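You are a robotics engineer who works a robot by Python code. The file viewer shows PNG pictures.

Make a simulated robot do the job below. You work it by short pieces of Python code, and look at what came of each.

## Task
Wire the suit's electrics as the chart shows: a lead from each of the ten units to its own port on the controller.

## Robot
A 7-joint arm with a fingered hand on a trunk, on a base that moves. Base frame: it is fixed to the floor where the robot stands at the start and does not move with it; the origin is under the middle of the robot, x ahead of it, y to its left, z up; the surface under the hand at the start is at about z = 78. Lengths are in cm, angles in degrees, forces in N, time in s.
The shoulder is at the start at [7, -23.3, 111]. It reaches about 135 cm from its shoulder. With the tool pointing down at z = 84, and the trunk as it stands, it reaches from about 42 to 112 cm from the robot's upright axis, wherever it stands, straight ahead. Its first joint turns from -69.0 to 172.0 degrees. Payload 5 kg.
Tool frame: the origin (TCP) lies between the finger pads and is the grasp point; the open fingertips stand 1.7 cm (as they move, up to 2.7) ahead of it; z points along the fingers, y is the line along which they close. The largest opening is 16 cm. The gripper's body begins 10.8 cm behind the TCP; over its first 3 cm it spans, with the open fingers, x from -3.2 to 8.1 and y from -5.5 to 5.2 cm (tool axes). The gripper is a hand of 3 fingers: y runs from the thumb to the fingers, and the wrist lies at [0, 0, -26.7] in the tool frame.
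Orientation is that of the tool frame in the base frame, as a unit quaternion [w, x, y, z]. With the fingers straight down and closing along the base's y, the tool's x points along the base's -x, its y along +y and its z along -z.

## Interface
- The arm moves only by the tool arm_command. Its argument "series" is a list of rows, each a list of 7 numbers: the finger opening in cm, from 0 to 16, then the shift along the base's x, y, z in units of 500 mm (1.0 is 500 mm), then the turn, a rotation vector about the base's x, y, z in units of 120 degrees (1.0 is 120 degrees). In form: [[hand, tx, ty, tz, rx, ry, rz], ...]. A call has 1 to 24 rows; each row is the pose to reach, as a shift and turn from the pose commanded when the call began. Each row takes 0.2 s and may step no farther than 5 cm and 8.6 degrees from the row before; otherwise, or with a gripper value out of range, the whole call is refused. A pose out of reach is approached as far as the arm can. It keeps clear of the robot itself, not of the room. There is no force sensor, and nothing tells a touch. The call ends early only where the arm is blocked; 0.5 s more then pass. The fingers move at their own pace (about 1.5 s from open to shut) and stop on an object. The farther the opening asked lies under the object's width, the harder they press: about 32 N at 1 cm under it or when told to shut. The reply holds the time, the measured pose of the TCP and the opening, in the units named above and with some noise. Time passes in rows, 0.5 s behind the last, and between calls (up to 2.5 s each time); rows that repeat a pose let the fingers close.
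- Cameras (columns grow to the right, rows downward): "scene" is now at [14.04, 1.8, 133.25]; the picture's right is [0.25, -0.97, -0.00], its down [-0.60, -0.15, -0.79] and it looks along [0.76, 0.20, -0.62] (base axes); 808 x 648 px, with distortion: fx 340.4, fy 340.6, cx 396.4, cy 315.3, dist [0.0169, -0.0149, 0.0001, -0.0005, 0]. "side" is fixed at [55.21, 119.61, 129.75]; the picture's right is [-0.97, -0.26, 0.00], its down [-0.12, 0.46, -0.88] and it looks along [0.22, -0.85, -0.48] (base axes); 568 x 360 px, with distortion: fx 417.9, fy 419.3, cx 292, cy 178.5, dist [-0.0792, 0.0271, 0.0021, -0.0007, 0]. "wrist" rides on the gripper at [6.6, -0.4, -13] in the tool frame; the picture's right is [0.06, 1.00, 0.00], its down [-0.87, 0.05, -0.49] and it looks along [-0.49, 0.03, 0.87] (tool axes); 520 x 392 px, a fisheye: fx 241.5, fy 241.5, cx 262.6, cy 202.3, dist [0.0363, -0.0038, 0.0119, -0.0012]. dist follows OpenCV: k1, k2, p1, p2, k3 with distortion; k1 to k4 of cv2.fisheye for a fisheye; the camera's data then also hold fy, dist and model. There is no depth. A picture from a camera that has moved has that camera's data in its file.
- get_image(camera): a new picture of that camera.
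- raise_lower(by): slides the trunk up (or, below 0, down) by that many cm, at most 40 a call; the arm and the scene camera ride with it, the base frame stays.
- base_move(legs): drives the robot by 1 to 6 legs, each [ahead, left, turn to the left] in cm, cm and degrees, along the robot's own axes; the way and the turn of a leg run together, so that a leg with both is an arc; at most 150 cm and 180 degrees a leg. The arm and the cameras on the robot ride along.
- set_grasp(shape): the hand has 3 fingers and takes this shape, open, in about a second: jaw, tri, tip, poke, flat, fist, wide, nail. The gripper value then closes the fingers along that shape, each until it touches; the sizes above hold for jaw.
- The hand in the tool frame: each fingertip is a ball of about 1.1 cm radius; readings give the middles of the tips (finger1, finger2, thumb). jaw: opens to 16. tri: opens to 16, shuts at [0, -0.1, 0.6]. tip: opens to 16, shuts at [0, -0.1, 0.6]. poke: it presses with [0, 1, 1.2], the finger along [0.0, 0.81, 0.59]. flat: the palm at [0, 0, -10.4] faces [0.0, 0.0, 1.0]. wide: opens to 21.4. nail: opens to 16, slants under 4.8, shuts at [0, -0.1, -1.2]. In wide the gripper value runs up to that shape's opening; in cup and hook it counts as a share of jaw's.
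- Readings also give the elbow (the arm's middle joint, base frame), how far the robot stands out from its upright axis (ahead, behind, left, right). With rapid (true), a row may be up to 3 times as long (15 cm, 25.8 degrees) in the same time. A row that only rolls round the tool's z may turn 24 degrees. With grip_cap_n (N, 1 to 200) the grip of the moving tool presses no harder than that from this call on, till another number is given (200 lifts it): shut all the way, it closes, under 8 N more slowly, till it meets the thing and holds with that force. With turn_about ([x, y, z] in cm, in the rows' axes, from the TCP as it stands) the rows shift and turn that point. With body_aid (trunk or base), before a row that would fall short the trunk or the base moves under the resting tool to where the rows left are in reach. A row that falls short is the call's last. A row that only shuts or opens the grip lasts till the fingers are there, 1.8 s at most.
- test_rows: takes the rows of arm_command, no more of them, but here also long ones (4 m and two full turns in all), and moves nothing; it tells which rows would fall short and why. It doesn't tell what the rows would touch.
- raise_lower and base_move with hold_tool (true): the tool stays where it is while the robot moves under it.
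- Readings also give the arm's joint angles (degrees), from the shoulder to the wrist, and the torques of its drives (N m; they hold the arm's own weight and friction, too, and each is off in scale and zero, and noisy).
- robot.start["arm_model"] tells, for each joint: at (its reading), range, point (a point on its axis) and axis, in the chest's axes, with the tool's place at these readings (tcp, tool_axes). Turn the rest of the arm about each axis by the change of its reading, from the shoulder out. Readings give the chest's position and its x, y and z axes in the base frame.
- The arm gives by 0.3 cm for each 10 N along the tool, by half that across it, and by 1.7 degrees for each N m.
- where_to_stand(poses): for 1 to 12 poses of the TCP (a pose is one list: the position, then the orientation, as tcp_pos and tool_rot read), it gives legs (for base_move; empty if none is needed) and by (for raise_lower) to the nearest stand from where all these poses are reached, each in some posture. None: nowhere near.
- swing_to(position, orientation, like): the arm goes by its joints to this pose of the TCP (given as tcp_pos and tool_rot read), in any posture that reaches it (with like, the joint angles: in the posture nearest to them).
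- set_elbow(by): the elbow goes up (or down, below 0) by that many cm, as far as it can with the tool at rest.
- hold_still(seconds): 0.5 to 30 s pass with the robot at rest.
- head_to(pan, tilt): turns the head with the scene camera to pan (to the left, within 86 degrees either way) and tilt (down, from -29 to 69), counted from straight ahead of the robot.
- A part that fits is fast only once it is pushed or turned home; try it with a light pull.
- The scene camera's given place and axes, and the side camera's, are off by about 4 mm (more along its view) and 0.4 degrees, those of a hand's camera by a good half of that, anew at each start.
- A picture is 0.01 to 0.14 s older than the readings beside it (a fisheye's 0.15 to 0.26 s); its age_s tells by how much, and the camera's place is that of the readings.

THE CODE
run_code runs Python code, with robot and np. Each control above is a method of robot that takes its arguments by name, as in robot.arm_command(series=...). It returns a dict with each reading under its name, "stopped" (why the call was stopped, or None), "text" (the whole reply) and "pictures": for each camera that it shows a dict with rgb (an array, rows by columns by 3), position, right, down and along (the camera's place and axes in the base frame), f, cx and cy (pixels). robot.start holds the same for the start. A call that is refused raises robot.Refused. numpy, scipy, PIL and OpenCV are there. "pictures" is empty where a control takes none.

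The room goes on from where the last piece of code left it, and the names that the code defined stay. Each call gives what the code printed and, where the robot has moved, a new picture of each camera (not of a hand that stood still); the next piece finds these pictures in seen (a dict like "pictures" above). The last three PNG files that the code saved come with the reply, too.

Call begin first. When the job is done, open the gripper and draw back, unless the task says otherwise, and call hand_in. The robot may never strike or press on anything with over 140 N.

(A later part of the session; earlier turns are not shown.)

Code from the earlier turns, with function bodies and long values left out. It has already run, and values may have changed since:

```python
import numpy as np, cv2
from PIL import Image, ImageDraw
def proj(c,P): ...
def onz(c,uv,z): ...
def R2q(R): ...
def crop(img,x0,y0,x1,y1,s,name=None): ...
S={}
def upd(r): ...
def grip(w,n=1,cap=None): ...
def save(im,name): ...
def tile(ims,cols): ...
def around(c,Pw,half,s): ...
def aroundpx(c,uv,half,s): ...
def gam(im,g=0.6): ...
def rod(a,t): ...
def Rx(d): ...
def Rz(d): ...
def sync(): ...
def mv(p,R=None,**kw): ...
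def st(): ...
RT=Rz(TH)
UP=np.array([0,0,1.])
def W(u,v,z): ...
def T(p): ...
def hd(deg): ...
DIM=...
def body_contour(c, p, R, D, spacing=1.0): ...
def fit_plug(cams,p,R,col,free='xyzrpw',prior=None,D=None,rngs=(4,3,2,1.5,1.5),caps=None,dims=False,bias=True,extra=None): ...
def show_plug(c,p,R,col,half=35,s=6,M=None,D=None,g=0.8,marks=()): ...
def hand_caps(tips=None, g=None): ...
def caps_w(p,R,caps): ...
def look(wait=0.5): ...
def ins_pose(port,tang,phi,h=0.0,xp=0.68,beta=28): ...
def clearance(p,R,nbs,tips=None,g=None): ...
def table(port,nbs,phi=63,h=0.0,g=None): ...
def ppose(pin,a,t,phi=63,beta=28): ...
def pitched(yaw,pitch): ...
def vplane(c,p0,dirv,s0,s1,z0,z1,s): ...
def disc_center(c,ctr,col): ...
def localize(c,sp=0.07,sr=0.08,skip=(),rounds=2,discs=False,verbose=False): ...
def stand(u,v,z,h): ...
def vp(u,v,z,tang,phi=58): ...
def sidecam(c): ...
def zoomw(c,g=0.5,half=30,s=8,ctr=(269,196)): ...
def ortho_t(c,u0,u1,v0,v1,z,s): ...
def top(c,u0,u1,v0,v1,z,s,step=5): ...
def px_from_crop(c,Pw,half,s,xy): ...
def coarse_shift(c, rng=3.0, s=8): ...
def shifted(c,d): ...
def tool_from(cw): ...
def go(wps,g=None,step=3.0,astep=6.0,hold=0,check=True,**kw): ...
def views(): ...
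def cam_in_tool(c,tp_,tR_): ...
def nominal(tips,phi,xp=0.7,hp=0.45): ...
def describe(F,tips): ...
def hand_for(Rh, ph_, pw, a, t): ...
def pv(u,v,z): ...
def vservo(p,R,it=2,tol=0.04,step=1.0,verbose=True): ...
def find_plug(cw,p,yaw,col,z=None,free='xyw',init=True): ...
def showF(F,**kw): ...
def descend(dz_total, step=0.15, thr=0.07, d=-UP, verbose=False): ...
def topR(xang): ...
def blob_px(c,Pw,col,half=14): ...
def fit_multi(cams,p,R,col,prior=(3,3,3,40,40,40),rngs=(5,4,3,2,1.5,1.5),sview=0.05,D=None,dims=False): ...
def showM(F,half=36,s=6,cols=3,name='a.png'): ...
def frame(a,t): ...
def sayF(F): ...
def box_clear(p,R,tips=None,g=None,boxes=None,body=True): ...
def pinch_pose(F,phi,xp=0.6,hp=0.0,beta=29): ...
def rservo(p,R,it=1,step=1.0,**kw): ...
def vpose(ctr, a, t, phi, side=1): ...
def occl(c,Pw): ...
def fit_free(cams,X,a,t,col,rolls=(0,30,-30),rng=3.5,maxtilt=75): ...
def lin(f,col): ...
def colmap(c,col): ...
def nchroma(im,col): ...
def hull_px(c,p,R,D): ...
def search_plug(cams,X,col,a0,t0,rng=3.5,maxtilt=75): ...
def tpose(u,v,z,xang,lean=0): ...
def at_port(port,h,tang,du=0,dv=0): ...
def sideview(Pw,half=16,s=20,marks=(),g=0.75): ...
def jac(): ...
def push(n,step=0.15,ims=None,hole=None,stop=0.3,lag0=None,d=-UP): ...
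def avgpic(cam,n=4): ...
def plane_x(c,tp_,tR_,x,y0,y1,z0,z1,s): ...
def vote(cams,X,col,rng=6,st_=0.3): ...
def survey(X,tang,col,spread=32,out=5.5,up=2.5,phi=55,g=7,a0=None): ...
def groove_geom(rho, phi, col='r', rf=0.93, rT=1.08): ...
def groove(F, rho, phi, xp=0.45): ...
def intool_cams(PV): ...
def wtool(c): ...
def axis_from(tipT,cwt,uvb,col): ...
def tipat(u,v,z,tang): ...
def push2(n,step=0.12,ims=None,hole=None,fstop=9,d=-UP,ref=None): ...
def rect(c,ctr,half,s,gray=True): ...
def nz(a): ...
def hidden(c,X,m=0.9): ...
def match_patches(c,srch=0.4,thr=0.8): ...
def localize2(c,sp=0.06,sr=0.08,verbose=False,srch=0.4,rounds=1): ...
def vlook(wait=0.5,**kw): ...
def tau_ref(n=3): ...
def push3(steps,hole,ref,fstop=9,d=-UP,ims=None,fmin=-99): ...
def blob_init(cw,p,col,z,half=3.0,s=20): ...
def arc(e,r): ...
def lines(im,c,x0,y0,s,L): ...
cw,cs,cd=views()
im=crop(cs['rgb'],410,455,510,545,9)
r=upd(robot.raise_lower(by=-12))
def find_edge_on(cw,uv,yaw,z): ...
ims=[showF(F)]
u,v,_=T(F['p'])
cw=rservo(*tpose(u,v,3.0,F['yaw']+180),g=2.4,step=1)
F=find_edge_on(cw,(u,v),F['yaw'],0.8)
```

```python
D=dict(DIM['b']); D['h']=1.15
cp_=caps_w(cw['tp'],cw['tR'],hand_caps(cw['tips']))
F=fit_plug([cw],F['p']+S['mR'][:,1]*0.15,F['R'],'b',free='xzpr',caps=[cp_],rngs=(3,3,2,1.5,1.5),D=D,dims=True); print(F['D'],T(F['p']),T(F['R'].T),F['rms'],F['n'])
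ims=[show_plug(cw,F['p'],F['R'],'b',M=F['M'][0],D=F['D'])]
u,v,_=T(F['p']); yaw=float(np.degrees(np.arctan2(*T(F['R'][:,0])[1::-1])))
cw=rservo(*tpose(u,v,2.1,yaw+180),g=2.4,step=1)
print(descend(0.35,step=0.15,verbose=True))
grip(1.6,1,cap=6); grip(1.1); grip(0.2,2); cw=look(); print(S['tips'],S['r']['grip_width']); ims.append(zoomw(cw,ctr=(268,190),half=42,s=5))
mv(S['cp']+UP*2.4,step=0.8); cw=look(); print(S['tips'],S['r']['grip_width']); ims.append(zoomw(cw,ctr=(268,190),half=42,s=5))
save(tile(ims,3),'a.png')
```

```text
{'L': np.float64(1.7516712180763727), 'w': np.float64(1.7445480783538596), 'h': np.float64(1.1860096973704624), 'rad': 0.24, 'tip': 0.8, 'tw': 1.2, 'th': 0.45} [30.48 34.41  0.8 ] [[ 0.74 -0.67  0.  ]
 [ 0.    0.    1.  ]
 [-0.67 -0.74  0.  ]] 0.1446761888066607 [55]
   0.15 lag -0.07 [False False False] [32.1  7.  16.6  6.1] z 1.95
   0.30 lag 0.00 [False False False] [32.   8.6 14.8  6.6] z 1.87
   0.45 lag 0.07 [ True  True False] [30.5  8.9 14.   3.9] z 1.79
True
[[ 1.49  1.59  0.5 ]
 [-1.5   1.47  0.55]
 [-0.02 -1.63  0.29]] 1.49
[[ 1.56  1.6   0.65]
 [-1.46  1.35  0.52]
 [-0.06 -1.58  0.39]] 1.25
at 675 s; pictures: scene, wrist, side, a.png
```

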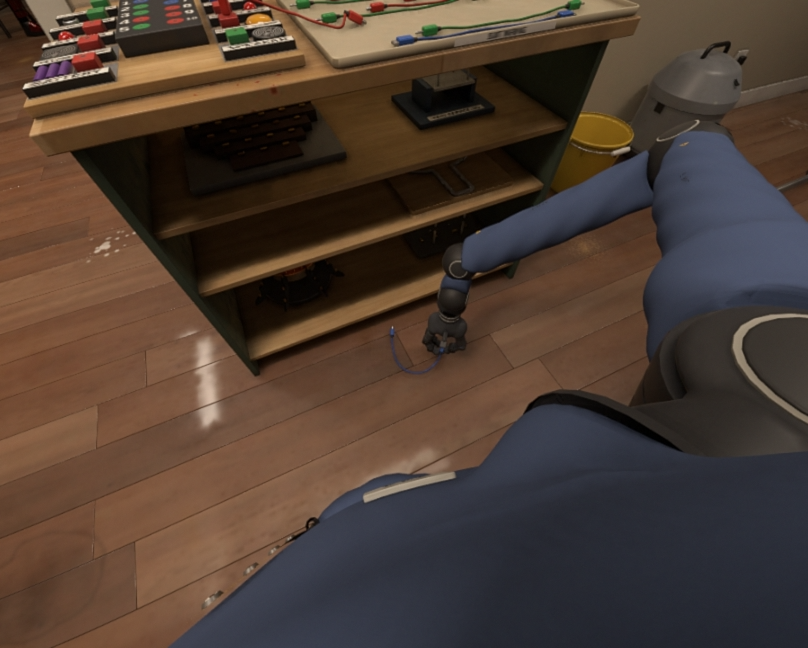

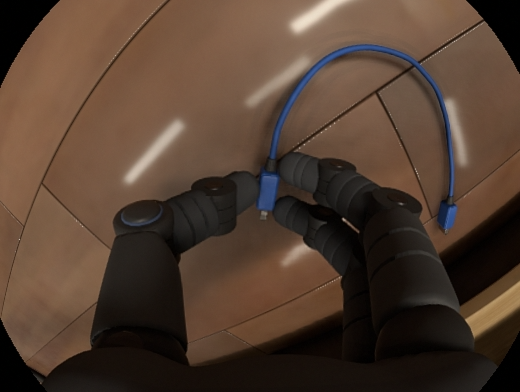

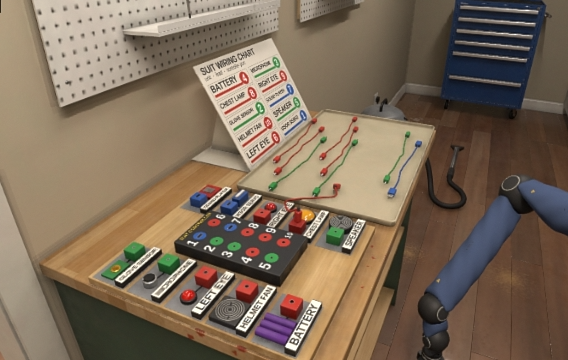

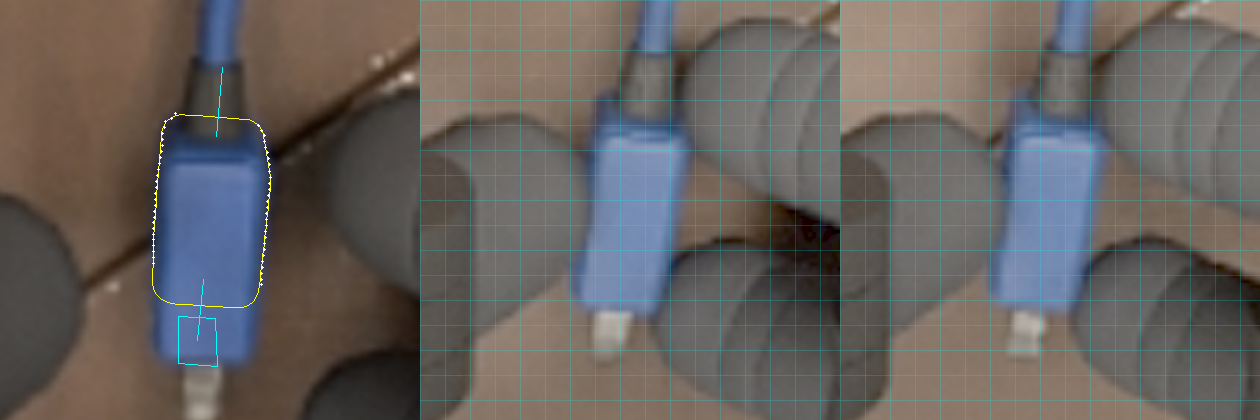

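```python
DIM['b'].update(h=1.18,w=1.62,L=2.52,rad=0.26)
go([tpose(32,37,14,140),tpose(33,40,26,145),tpose(33,40,36,160)],step=1.5)
cw=look(); print(S['tips'][:,1])
r=upd(robot.raise_lower(by=22)); sync()
r=upd(robot.raise_lower(by=20)); sync(); r=upd(robot.head_to(pan=-10,tilt=42)); sync(); print(T(S['p']),S['r']['chest position'])
go([tpose(34,36,85,175)],step=1.5)
cw,cs,cd=views(); print(S['tips'][:,1]); save(zoomw(cw,ctr=(268,150),half=80,s=4),'a.png'); st()
```

```text
[ 1.47  1.35 -1.58]
[33.38 39.99 77.98] [-11.42, 74.38, 120.79]
[ 1.52  1.41 -1.59]
t 690.9 p [39.34 29.75 84.89] err [-0.14 -0.14 -0.11] [0.04 0.34 0.25] q [ 112.2   61.2 -118.2  127.9  -77.1    3.1   69.4] g 0.85
at 691 s; pictures: scene, wrist, side, a.png
```

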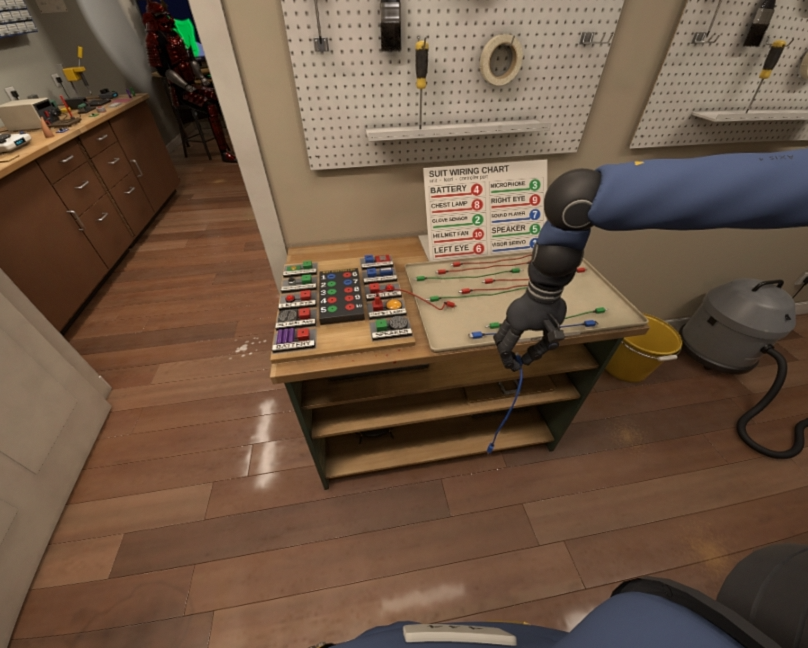

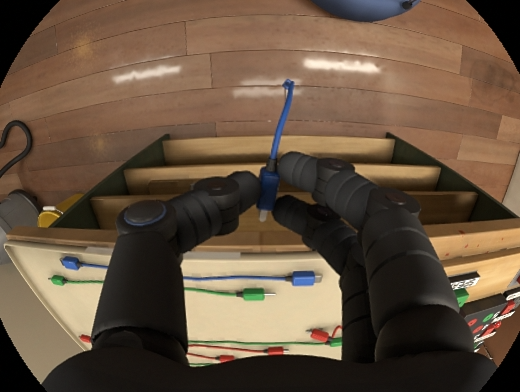

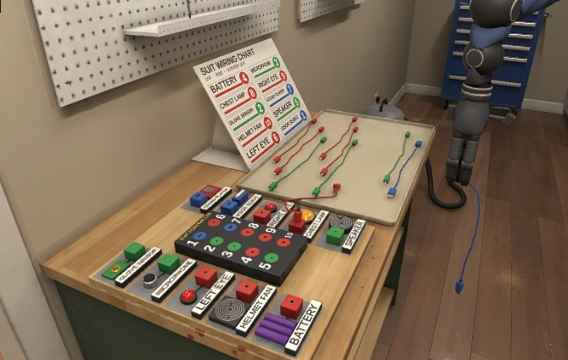

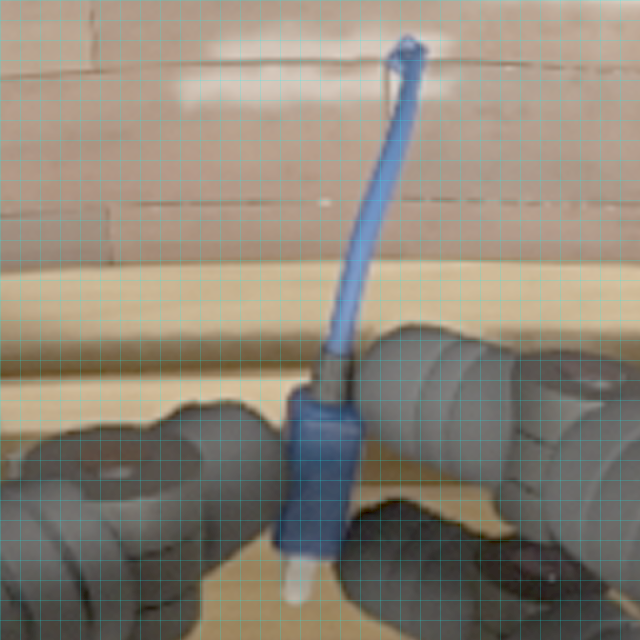

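```python
go([tpose(40,45,98,178),tpose(45,54.5,102,180),tpose(49,54.7,101.3,180),tpose(55,54.7,98,180),tpose(61,54.7,93,180),tpose(66,54.7,87,180),tpose(68.3,54.7,83,180)],step=1.2)
cw,cs,cd=views(); print(S['tips']); X,s=vote([cs,cd],W(42,54.5,74),'b',rng=6); print(T(X),s)
save(tile([zoomw(cw,ctr=(268,180),half=50,s=4),around(cs,X,25,8),around(cd,X,25,8)],3),'a.png'); st()
```

```text
[[ 1.48  1.59  0.62]
 [-1.48  1.41  0.62]
 [-0.04 -1.59  0.42]]
[40.52 56.08 73.1 ] -0.19585385918617249
t 705.2 p [76.26 42.62 83.06] err [-0.13 -0.06  0.06] [ 0.01  0.11 -0.26] q [ 106.6   21.9 -124.6   77.3  -65.5   20.7   55.6] g 0.97
at 705 s; pictures: scene, wrist, side, a.png
```

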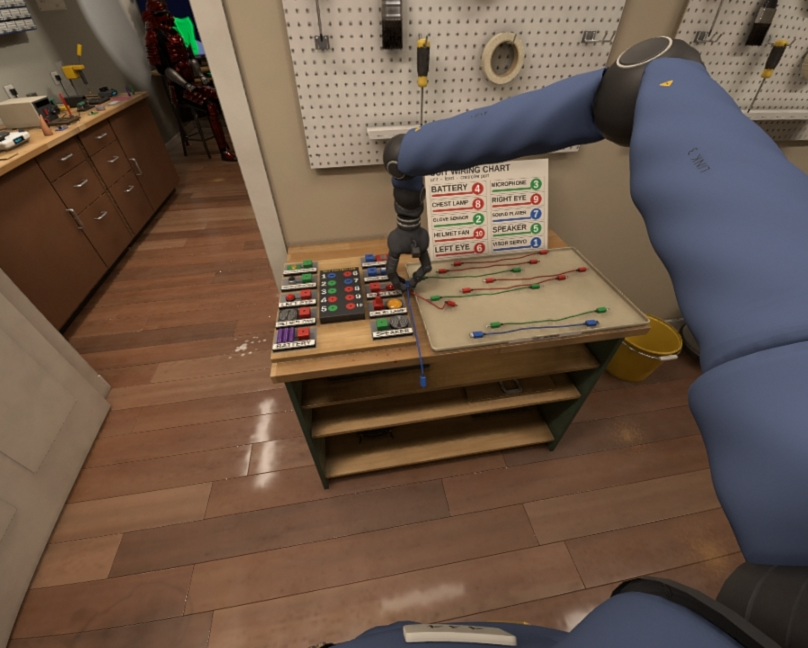

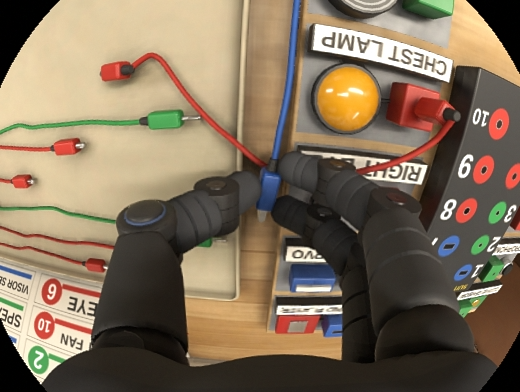

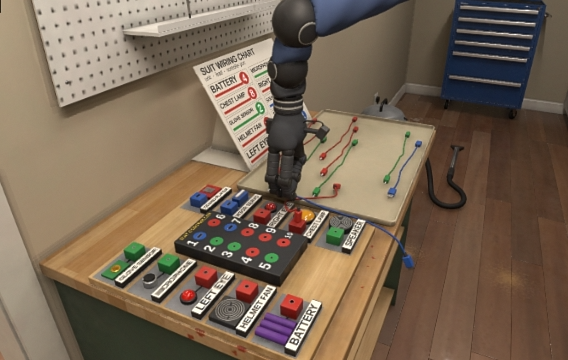

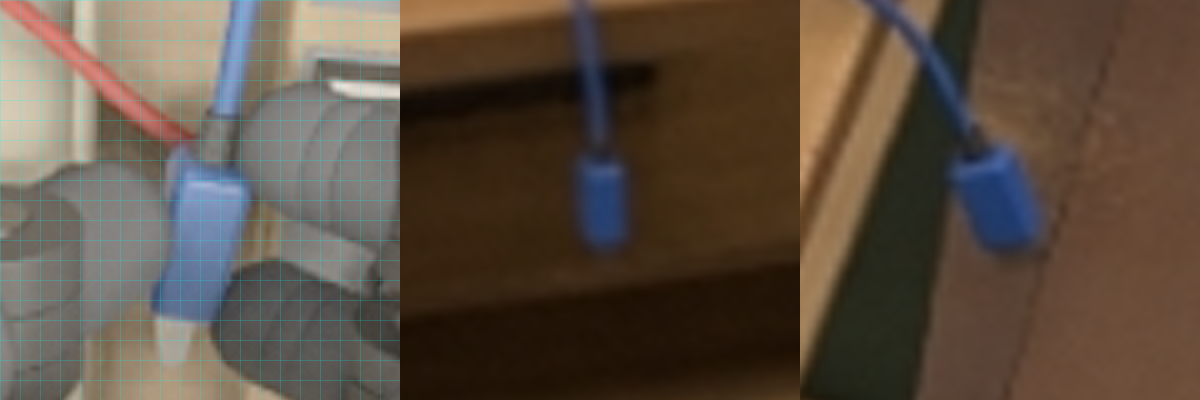

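```python
mv(*tpose(69.8,54.6,82.4,180),step=0.7); print(descend(1.1,step=0.2,verbose=True))
cw=look(); ims=[zoomw(cw,ctr=(268,180),half=50,s=4)]
grip(1.7,2); upd(robot.hold_still(seconds=1.5)); cw,cs,cd=views(); ims.append(zoomw(cw,ctr=(268,180),half=50,s=4))
X,s=vote([cs,cd],W(41,55.5,74),'b',rng=5); print(T(X),s,S['tips'][:,1])
save(tile(ims+[around(cd,X,25,8)],3),'a.png')
```

```text
0.20 lag 0.11 [ True  True False] [53.4 -3.5 16.9 -6.1] z 82.32
True
[41.23 56.55 74.4 ] -0.09985119849443436 [ 1.82  1.9  -2.09]
at 712 s; pictures: scene, wrist, side, a.png
```

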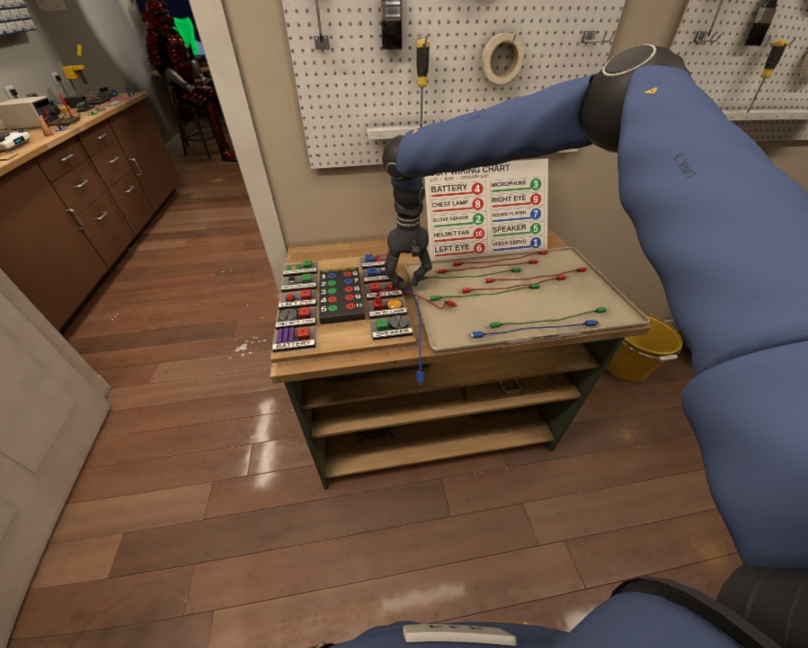

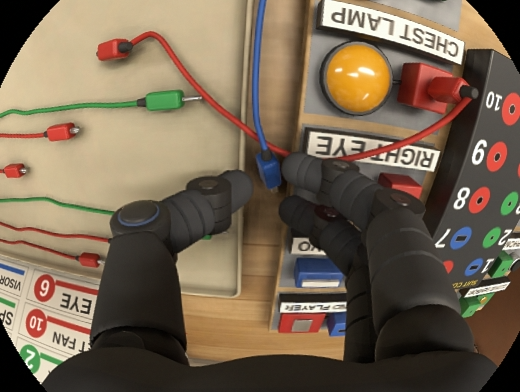

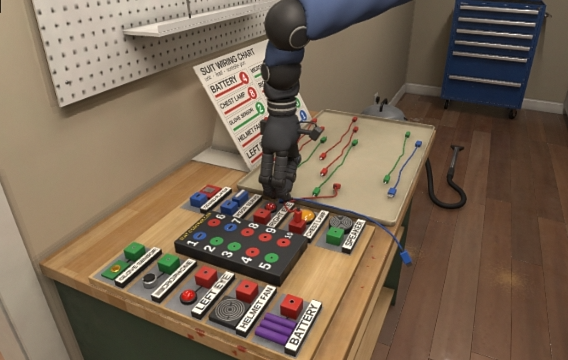

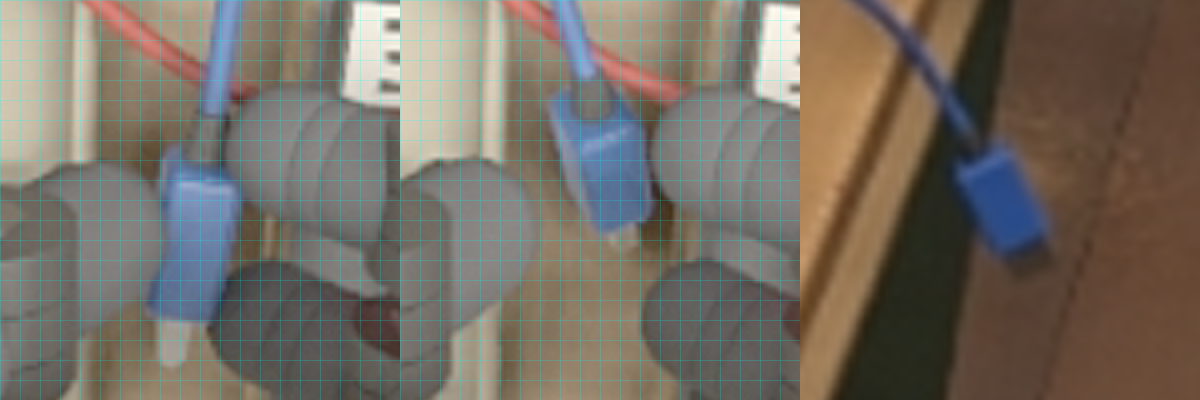

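```python
mv(S['cp']+UP*9,step=1.5); upd(robot.hold_still(seconds=1)); cw,cs,cd=views(); X,s=vote([cs,cd],X,'b',rng=3); print(T(X),s)
if s>-1.5:
    go([tpose(50,55,92,180),vpose(X+hd(180)*5.5+UP*12,-UP,hd(180),75)],g=7)
    F=survey(X,180,'b',a0=-UP*0.87+hd(180)*0.5,phi=62); st()
```

```text
[41.23 56.55 74.4 ] -0.1136382482945919
 plug [40.97 56.51 74.51] a [-0.58  0.13 -0.81] t [-0.24  0.92  0.32] n [66, 68, 57] rms 0.17 bias 0.24 sd [0.06 0.03 0.05 0.63 0.47 0.83]
t 726.4 p [43.52 45.56 77.4 ] err [-0.21 -0.14  0.01] [-0.23  0.11 -0.2 ] q [  98.8   57.1 -120.6  137.6  -47.9  -32.3   36. ] g 6.91
at 726 s; pictures: scene, wrist, side, a.png
```

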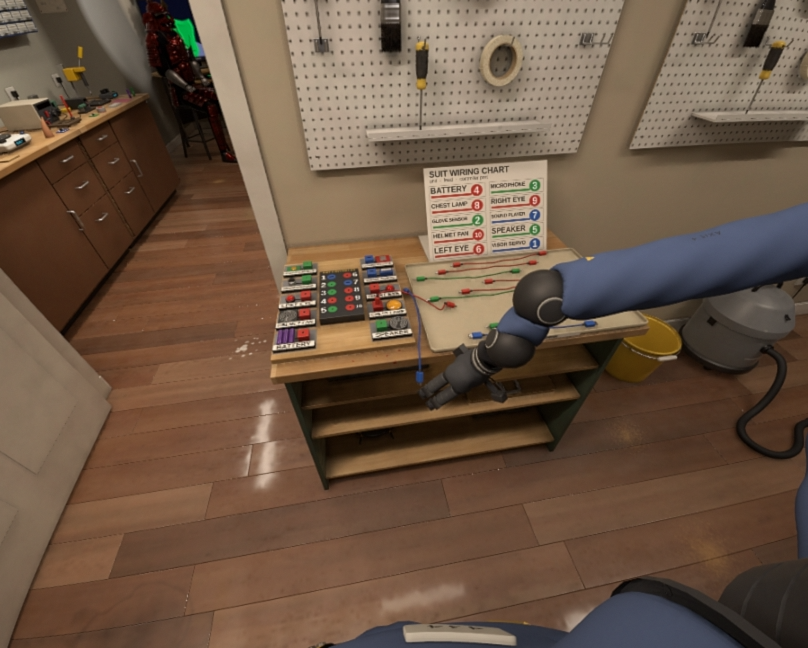

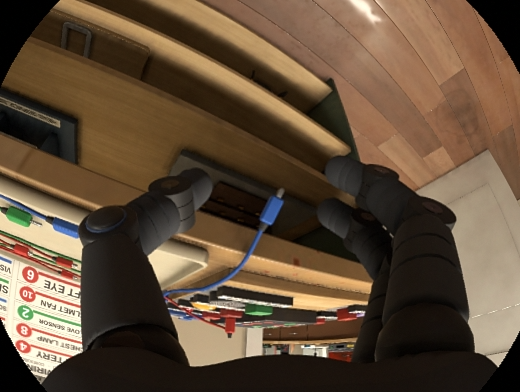

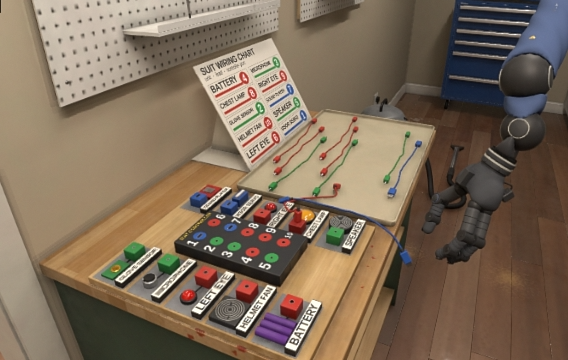

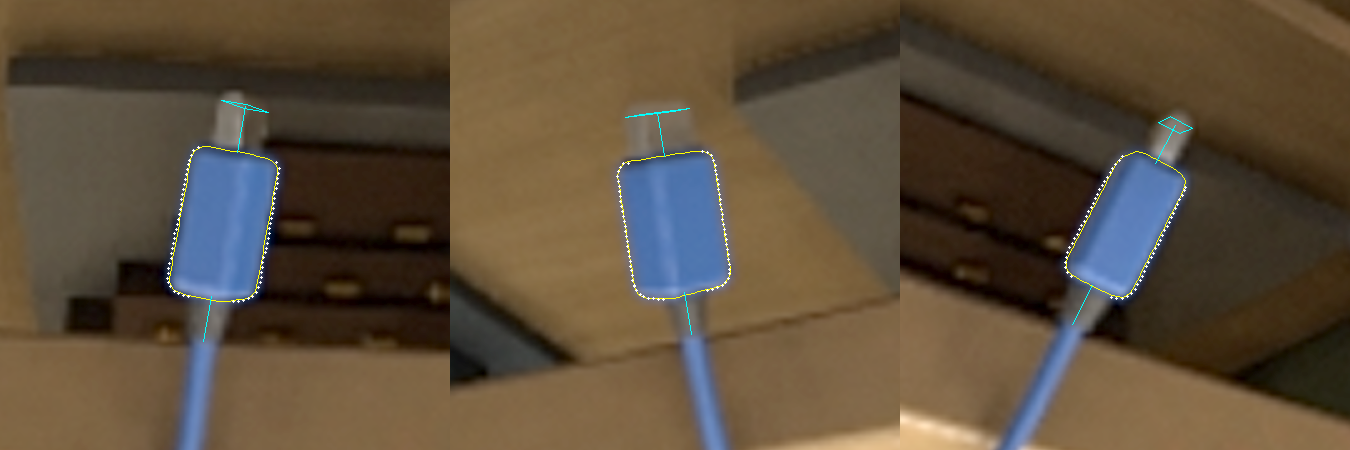

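```python
DIM['b']['tip']=0.95
def groove_t(F,tdir,phi,xp=0.45,cx=0.0,cy=0.0):
    a=F['R'][:,0]; t=tdir-a*(tdir@a); t/=np.linalg.norm(t); ph=np.radians(phi)
    x=a*np.cos(ph)+t*np.sin(ph); z=a*np.sin(ph)-t*np.cos(ph); R=np.stack([x,np.cross(z,x),z],1)
    return F['p']-xp*a-cx*t-R@[0,cy,0.55],R
a=F['R'][:,0]; wd=F['R'][:,1]*np.sign(F['R'][:,1]@hd(180))
for ro in (-30,-20,-10,0,10,20,30,45):
    td=rod(a,np.radians(ro))@wd
    for phi in (68,62):
        p,R=groove_t(F,td,phi); print(ro,phi,T(td),'z',T(R[:,2]),box_clear(p,R,g=2.2,boxes=['table','tray','board']),box_clear(p,R,g=1.0,boxes=['table','tray','board']),[round(x,2) for x in groove_geom(ro+90,phi,'b')])
```

```text
-30 68 [-0.56 -0.78  0.27] z [-0.33  0.41 -0.85] {'table': -2.6, 'tray': -2.2, 'board': 4.23} {'table': -2.49, 'tray': -2.27, 'board': 4.09} [np.float64(0.06), np.float64(0.4), np.float64(1.38), np.float64(-1.48)]
-30 62 [-0.56 -0.78  0.27] z [-0.25  0.48 -0.84] {'table': -2.64, 'tray': -2.13, 'board': 4.59} {'table': -2.48, 'tray': -2.26, 'board': 4.48} [np.float64(0.08), np.float64(0.37), np.float64(1.4), np.float64(-1.5)]
-20 68 [-0.65 -0.67  0.36] z [-0.29  0.37 -0.88] {'table': -2.24, 'tray': -1.87, 'board': 4.72} {'table': -2.05, 'tray': -1.87, 'board': 4.57} [np.float64(0.04), np.float64(0.27), np.float64(1.39), np.float64(-1.49)]
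-20 62 [-0.65 -0.67  0.36] z [-0.2   0.43 -0.88] {'table': -2.09, 'tray': -1.86, 'board': 5.05} {'table': -1.92, 'tray': -1.73, 'board': 4.92} [np.float64(0.1), np.float64(0.24), np.float64(1.4), np.float64(-1.5)]
-10 68 [-0.73 -0.53  0.44] z [-0.26  0.32 -0.91] {'table': -1.61, 'tray': -1.57, 'board': 5.18} {'table': -1.45, 'tray': -1.46, 'board': 5.0} [np.float64(0.06), np.float64(0.16), np.float64(1.42), np.float64(-1.52)]
-10 62 [-0.73 -0.53  0.44] z [-0.17  0.36 -0.92] {'table': -1.49, 'tray': -0.96, 'board': 5.46} {'table': -1.33, 'tray': -0.84, 'board': 5.3} [np.float64(0.08), np.float64(0.14), np.float64(1.44), np.float64(-1.54)]
0 68 [-0.78 -0.38  0.5 ] z [-0.24  0.26 -0.94] {'table': -0.88, 'tray': -0.74, 'board': 4.54} {'table': -0.74, 'tray': -0.66, 'board': 4.42} [np.float64(0.0), np.float64(0.12), np.float64(1.44), np.float64(-1.54)]
0 62 [-0.78 -0.38  0.5 ] z [-0.14  0.29 -0.95] {'table': -0.44, 'tray': -0.07, 'board': 4.97} {'table': -0.3, 'tray': 0.01, 'board': 4.86} [np.float64(0.0), np.float64(0.1), np.float64(1.46), np.float64(-1.56)]
10 68 [-0.81 -0.21  0.55] z [-0.23  0.2  -0.95] {'table': 0.13, 'tray': 0.1, 'board': 3.7} {'table': 0.12, 'tray': 0.15, 'board': 3.64} [np.float64(-0.06), np.float64(0.16), np.float64(1.42), np.float64(-1.52)]
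10 62 [-0.81 -0.21  0.55] z [-0.13  0.21 -0.97] {'table': 0.45, 'tray': 0.8, 'board': 4.29} {'table': 0.39, 'tray': 0.84, 'board': 4.24} [np.float64(-0.1), np.float64(0.14), np.float64(1.43), np.float64(-1.53)]
20 68 [-0.82 -0.04  0.58] z [-0.23  0.13 -0.96] {'table': -0.53, 'tray': 1.01, 'board': 2.83} {'table': -0.52, 'tray': 1.02, 'board': 2.83} [np.float64(-0.06), np.float64(0.28), np.float64(1.38), np.float64(-1.48)]
20 62 [-0.82 -0.04  0.58] z [-0.13  0.13 -0.98] {'table': -0.2, 'tray': 1.67, 'board': 3.43} {'table': -0.19, 'tray': 1.66, 'board': 3.43} [np.float64(-0.1), np.float64(0.24), np.float64(1.4), np.float64(-1.5)]
30 68 [-0.8   0.13  0.59] z [-0.24  0.07 -0.97] {'table': -1.17, 'tray': 1.88, 'board': 1.96} {'table': -1.07, 'tray': 1.81, 'board': 2.02} [np.float64(-0.06), np.float64(0.42), np.float64(1.38), np.float64(-1.48)]
30 62 [-0.8   0.13  0.59] z [-0.14  0.05 -0.99] {'table': -0.88, 'tray': 2.47, 'board': 2.54} {'table': -0.79, 'tray': 2.4, 'board': 2.6} [np.float64(-0.08), np.float64(0.37), np.float64(1.41), np.float64(-1.51)]
45 68 [-0.72  0.38  0.58] z [-0.26 -0.03 -0.96] {'table': -2.04, 'tray': 2.96, 'board': 0.75} {'table': -1.85, 'tray': 2.77, 'board': 0.87} [np.float64(-0.16), np.float64(0.51), np.float64(1.41), np.float64(-1.51)]
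45 62 [-0.72  0.38  0.58] z [-0.17 -0.07 -0.98] {'table': -1.78, 'tray': 3.23, 'board': 1.29} {'table': -1.59, 'tray': 3.08, 'board': 1.42} [np.float64(-0.16), np.float64(0.48), np.float64(1.44), np.float64(-1.54)]
at 726 s; pictures: none, as the robot has not moved
```

```python
td=rod(a,np.radians(12))@wd
p,R=groove_t(F,td,66,xp=0.45,cx=-0.15,cy=0.15); print(box_clear(p,R,g=2.4,boxes=['table','tray','board']))
mv(p+td*5+S['off'],R,g=2.5)
cw=rservo(p+td*2.2,R,step=1.5); ims=[show_plug(cw,F['p'],F['R'],'b',half=50,s=4)]
cw=rservo(p,R,step=0.8); ims.append(show_plug(cw,F['p'],F['R'],'b',half=50,s=4)); print(S['tips'])
ims.append(sideview(F['p'],half=25,s=8)); save(tile(ims,3),'a.png')
```

```text
{'table': 0.29, 'tray': 0.63, 'board': 3.86}
[[ 1.56  2.21  0.59]
 [-1.51  2.28  0.61]
 [ 0.   -2.44  0.49]]
at 732 s; pictures: scene, wrist, side, a.png
```

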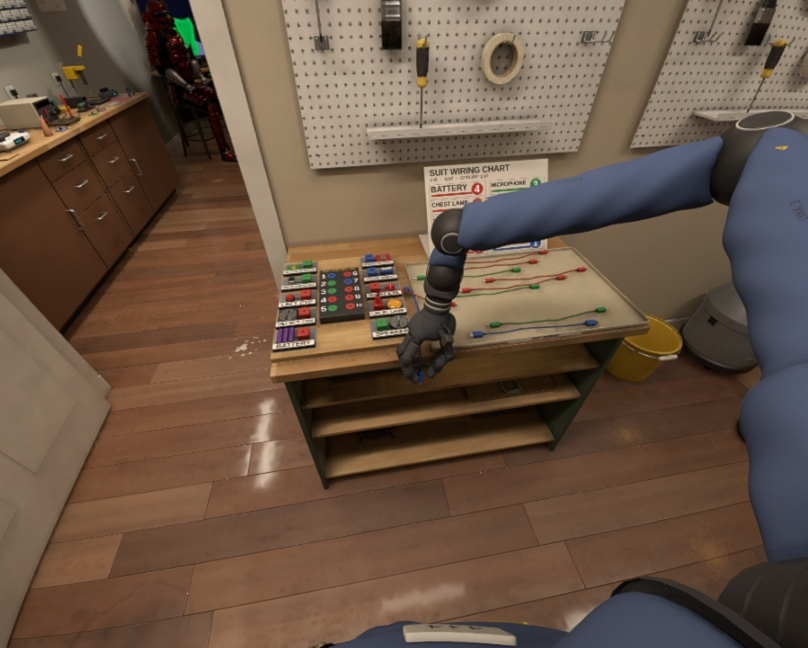

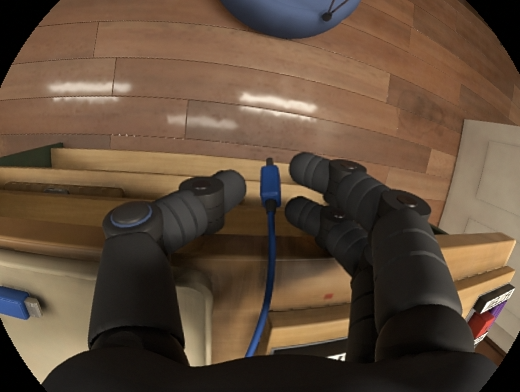

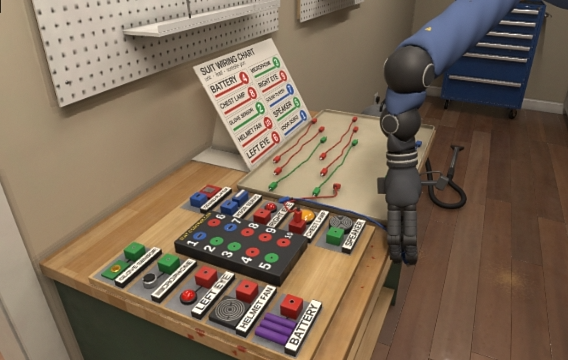

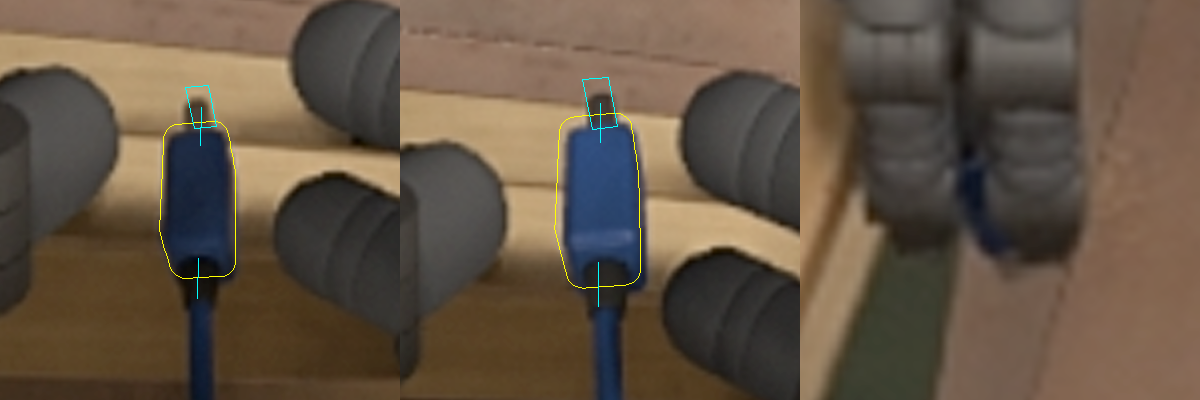

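```python
mv(S['cp']-td*0.15); ims=[]
for g in (1.7,1.2,0.8,0.3):
    grip(g,1,cap=5); cw=look(); print(g,S['tips'].round(2).tolist()); ims.append(zoomw(cw,ctr=(270,186),half=36,s=5))
save(tile(ims,4),'a.png')
```

```text
1.7 [[1.52, 1.86, 0.58], [-1.52, 1.97, 0.65], [-0.04, -2.08, 0.49]]
1.2 [[1.48, 1.45, 0.49], [-1.52, 1.59, 0.6], [-0.02, -1.64, 0.39]]
0.8 [[1.48, 1.41, 0.58], [-1.42, 1.53, 0.64], [-0.02, -1.48, 0.42]]
0.3 [[1.48, 1.41, 0.58], [-1.42, 1.53, 0.64], [-0.02, -1.48, 0.42]]
at 738 s; pictures: scene, wrist, side, a.png
```

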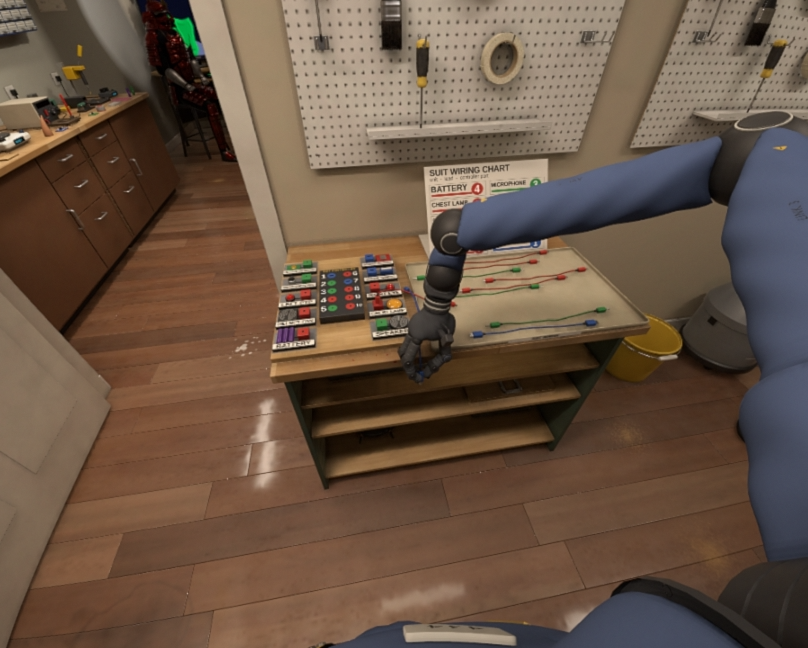

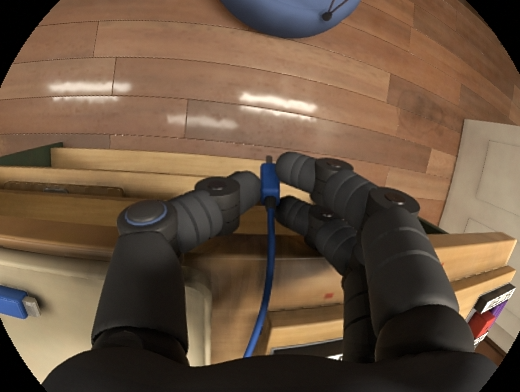

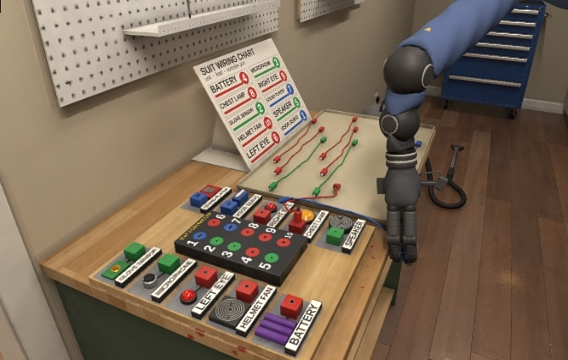

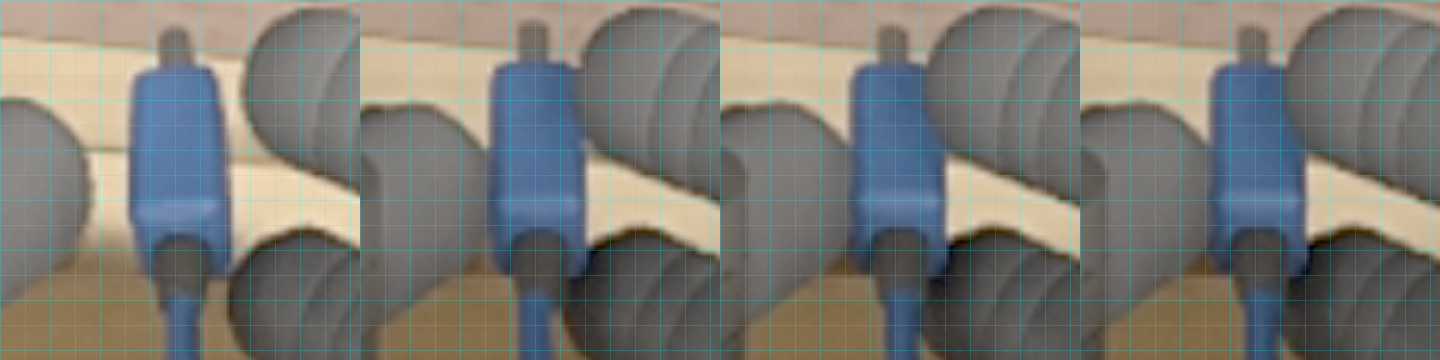

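```python
grip(0.3,2,cap=10); cw=look(); print(S['tips'].round(2).tolist())
p0,R0=S['cp'].copy(),S['cR'].copy()
def vp2(u,v,z,t,phi=66): return vpose(W(u,v,z),-UP,hd(t),phi)
go([(p0+hd(180)*1.5+UP*2,R0),(W(40.5,56,86),R0),vp2(48,55,97,190,85),vp2(58,55,104,190,75),vp2(63,55,109,190,66),vp2(64,54,114,190,66)],step=1.5,astep=4)
upd(robot.hold_still(seconds=1)); cw,cs,cd=views(); print(S['tips'].round(2).tolist())
ph=np.radians(66); aT=np.array([np.cos(ph),0,np.sin(ph)]); R_in=frame(aT,np.array([0,1.,0])); p_in=np.array([0,0.05,0.55])+0.45*aT
cwt=wtool(cw); G=fit_multi([cwt],p_in,R_in,'b',prior=(0.1,0.2,0.4,6,6,6),rngs=(3,2,1.5,1.5),sview=1e-3); print(G['p'],G['R'].T,G['n'],G['rms'],G['sd'])
Pw=S['mp']+S['mR']@G['p']; Rw=S['mR']@G['R']
save(tile([show_plug(cwt,G['p'],G['R'],'b',M=G['M'][0],half=36,s=7),show_plug(cs,Pw,Rw,'b',half=18,s=14),show_plug(cd,Pw,Rw,'b',half=18,s=14)],3),'a.png')
```

```text
[[1.44, 1.28, 0.48], [-1.48, 1.48, 0.66], [-0.01, -1.3, 0.39]]
[[1.54, 1.26, 0.69], [-1.5, 1.36, 0.65], [-0.01, -1.36, 0.37]]
[0.11 0.18 0.23] [[ 0.38  0.09  0.92]
 [ 0.93 -0.04 -0.38]
 [ 0.01  1.   -0.1 ]] [38] 0.29747913473283527 [0.09 0.02 0.14 1.31 1.09 5.68]
at 749 s; pictures: scene, wrist, side, a.png
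```

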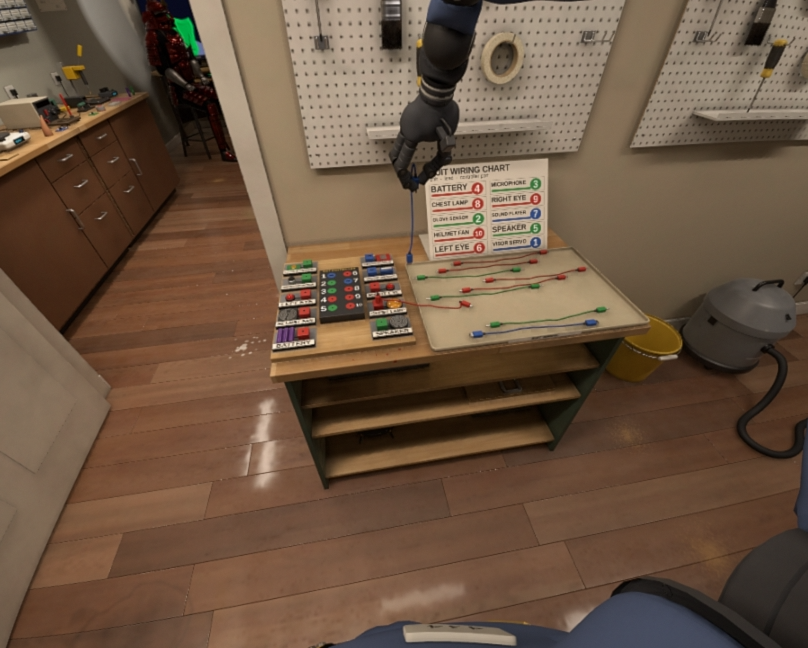

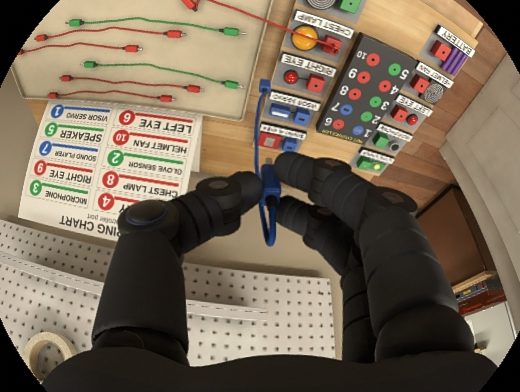

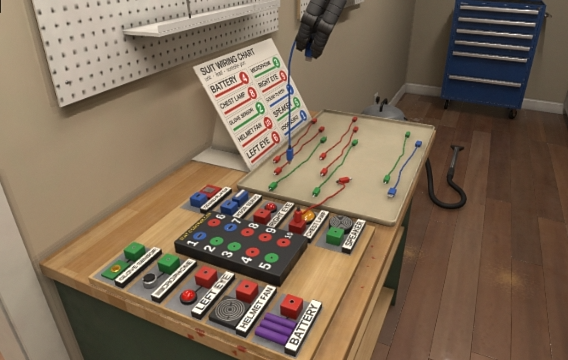

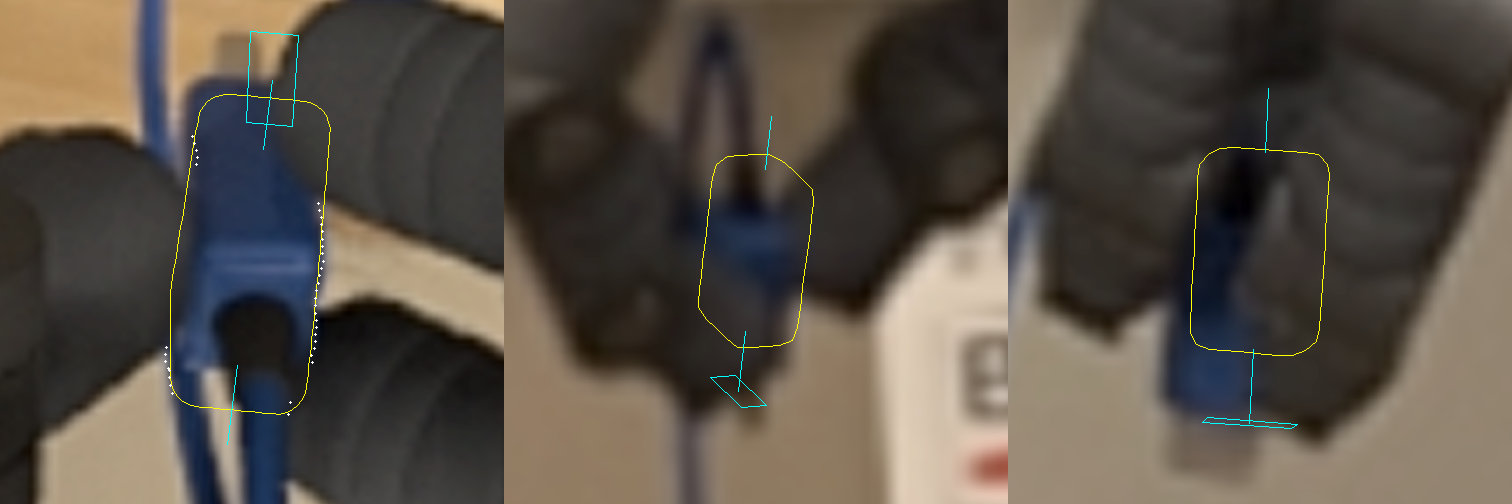

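```python
def avgw(n=3):
    cs_=[look(0.5) for i in range(n)]; c=dict(cs_[-1]); c['rgb']=np.mean([k['rgb'].astype(np.float32) for k in cs_],0).round().astype(np.uint8); return c
def wire(c,p,R,col,ctr=None,half=36,s=7,g=0.6,D=None,gridon=False,draw=True):
    D=D or DIM[col]; u0=np.array(ctr,float) if ctr is not None else proj(c,p)[0]
    a=aroundpx(c,u0,half,s).astype(np.float32); im=Image.fromarray(gam(np.clip(a*255/max(np.percentile(a.max(2),97),90),0,255),g)); d=ImageDraw.Draw(im,'RGBA')
    f=lambda P:[tuple(x) for x in (proj(c,p+np.array(P)@R.T)-u0+half)*s-0.5]
    if gridon:
        for k in range(int(np.ceil((u0[0]-half)/10))*10,int(u0[0]+half),10): x=(k-u0[0]+half)*s-.5; d.line([x,0,x,9],fill=(255,255,0)); d.text((x+2,0),str(k),fill=(255,255,0))
        for k in range(int(np.ceil((u0[1]-half)/10))*10,int(u0[1]+half),10): y=(k-u0[1]+half)*s-.5; d.line([0,y,9,y],fill=(255,255,0)); d.text((0,y+1),str(k),fill=(255,255,0))
    if not draw: return im
    P3,nr=body_contour(c,p,R,D); pts=f(P3); d.line(pts+pts[:1],fill=(255,255,0,170),width=1); L=D['L']/2; an=np.linspace(0,2*np.pi,17)
    if col=='b': ring=np.array([[i*D['tw']/2,j*D['th']/2] for i,j in[(1,1),(1,-1),(-1,-1),(-1,1),(1,1)]])
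    else: ring=np.c_[np.cos(an),np.sin(an)]*D['tw']/2
    d.line(f(np.c_[np.full(len(ring),L+D['tip']),ring]),fill=(0,255,255,220))
    w2,h2=D['w']/2-.08,D['h']/2-.08; d.line(f([[-L,i*w2,j*h2] for i,j in[(1,1),(1,-1),(-1,-1),(-1,1),(1,1)]]),fill=(255,255,0,110))
    d.line(f(np.c_[np.full(17,-L-0.8),np.cos(an)*.26,np.sin(an)*.26]),fill=(255,0,255,200))
    return im
go([vp2(70,72,114,230),vp2(73,91,114,270)],step=2,astep=4)
upd(robot.hold_still(seconds=1)); cw,cs,cd=views(); X,s=vote([cs,cd],W(73,96,90),'b',rng=7); print(T(X),s,S['tips'].round(2).tolist())
cwt=wtool(avgw())
save(tile([wire(cwt,p_in,R_in,'b',ctr=(270,184),half=32,s=10,gridon=True,draw=dr_) for dr_ in (False,True)],2),'a.png'); st()
```

```text
[73.17 94.41 91.4 ] -0.18289249762892723 [[1.54, 1.26, 0.69], [-1.5, 1.36, 0.65], [-0.01, -1.36, 0.37]]
t 758.5 p [ 87.09  77.54 114.46] err [-0.04  0.08 -0.04] [-0.08 -0.07 -0.31] q [ 120.     0.2 -122.5   56.   -49.8   53.4  -15.4] g 0.81
at 758 s; pictures: scene, wrist, side, a.png
```

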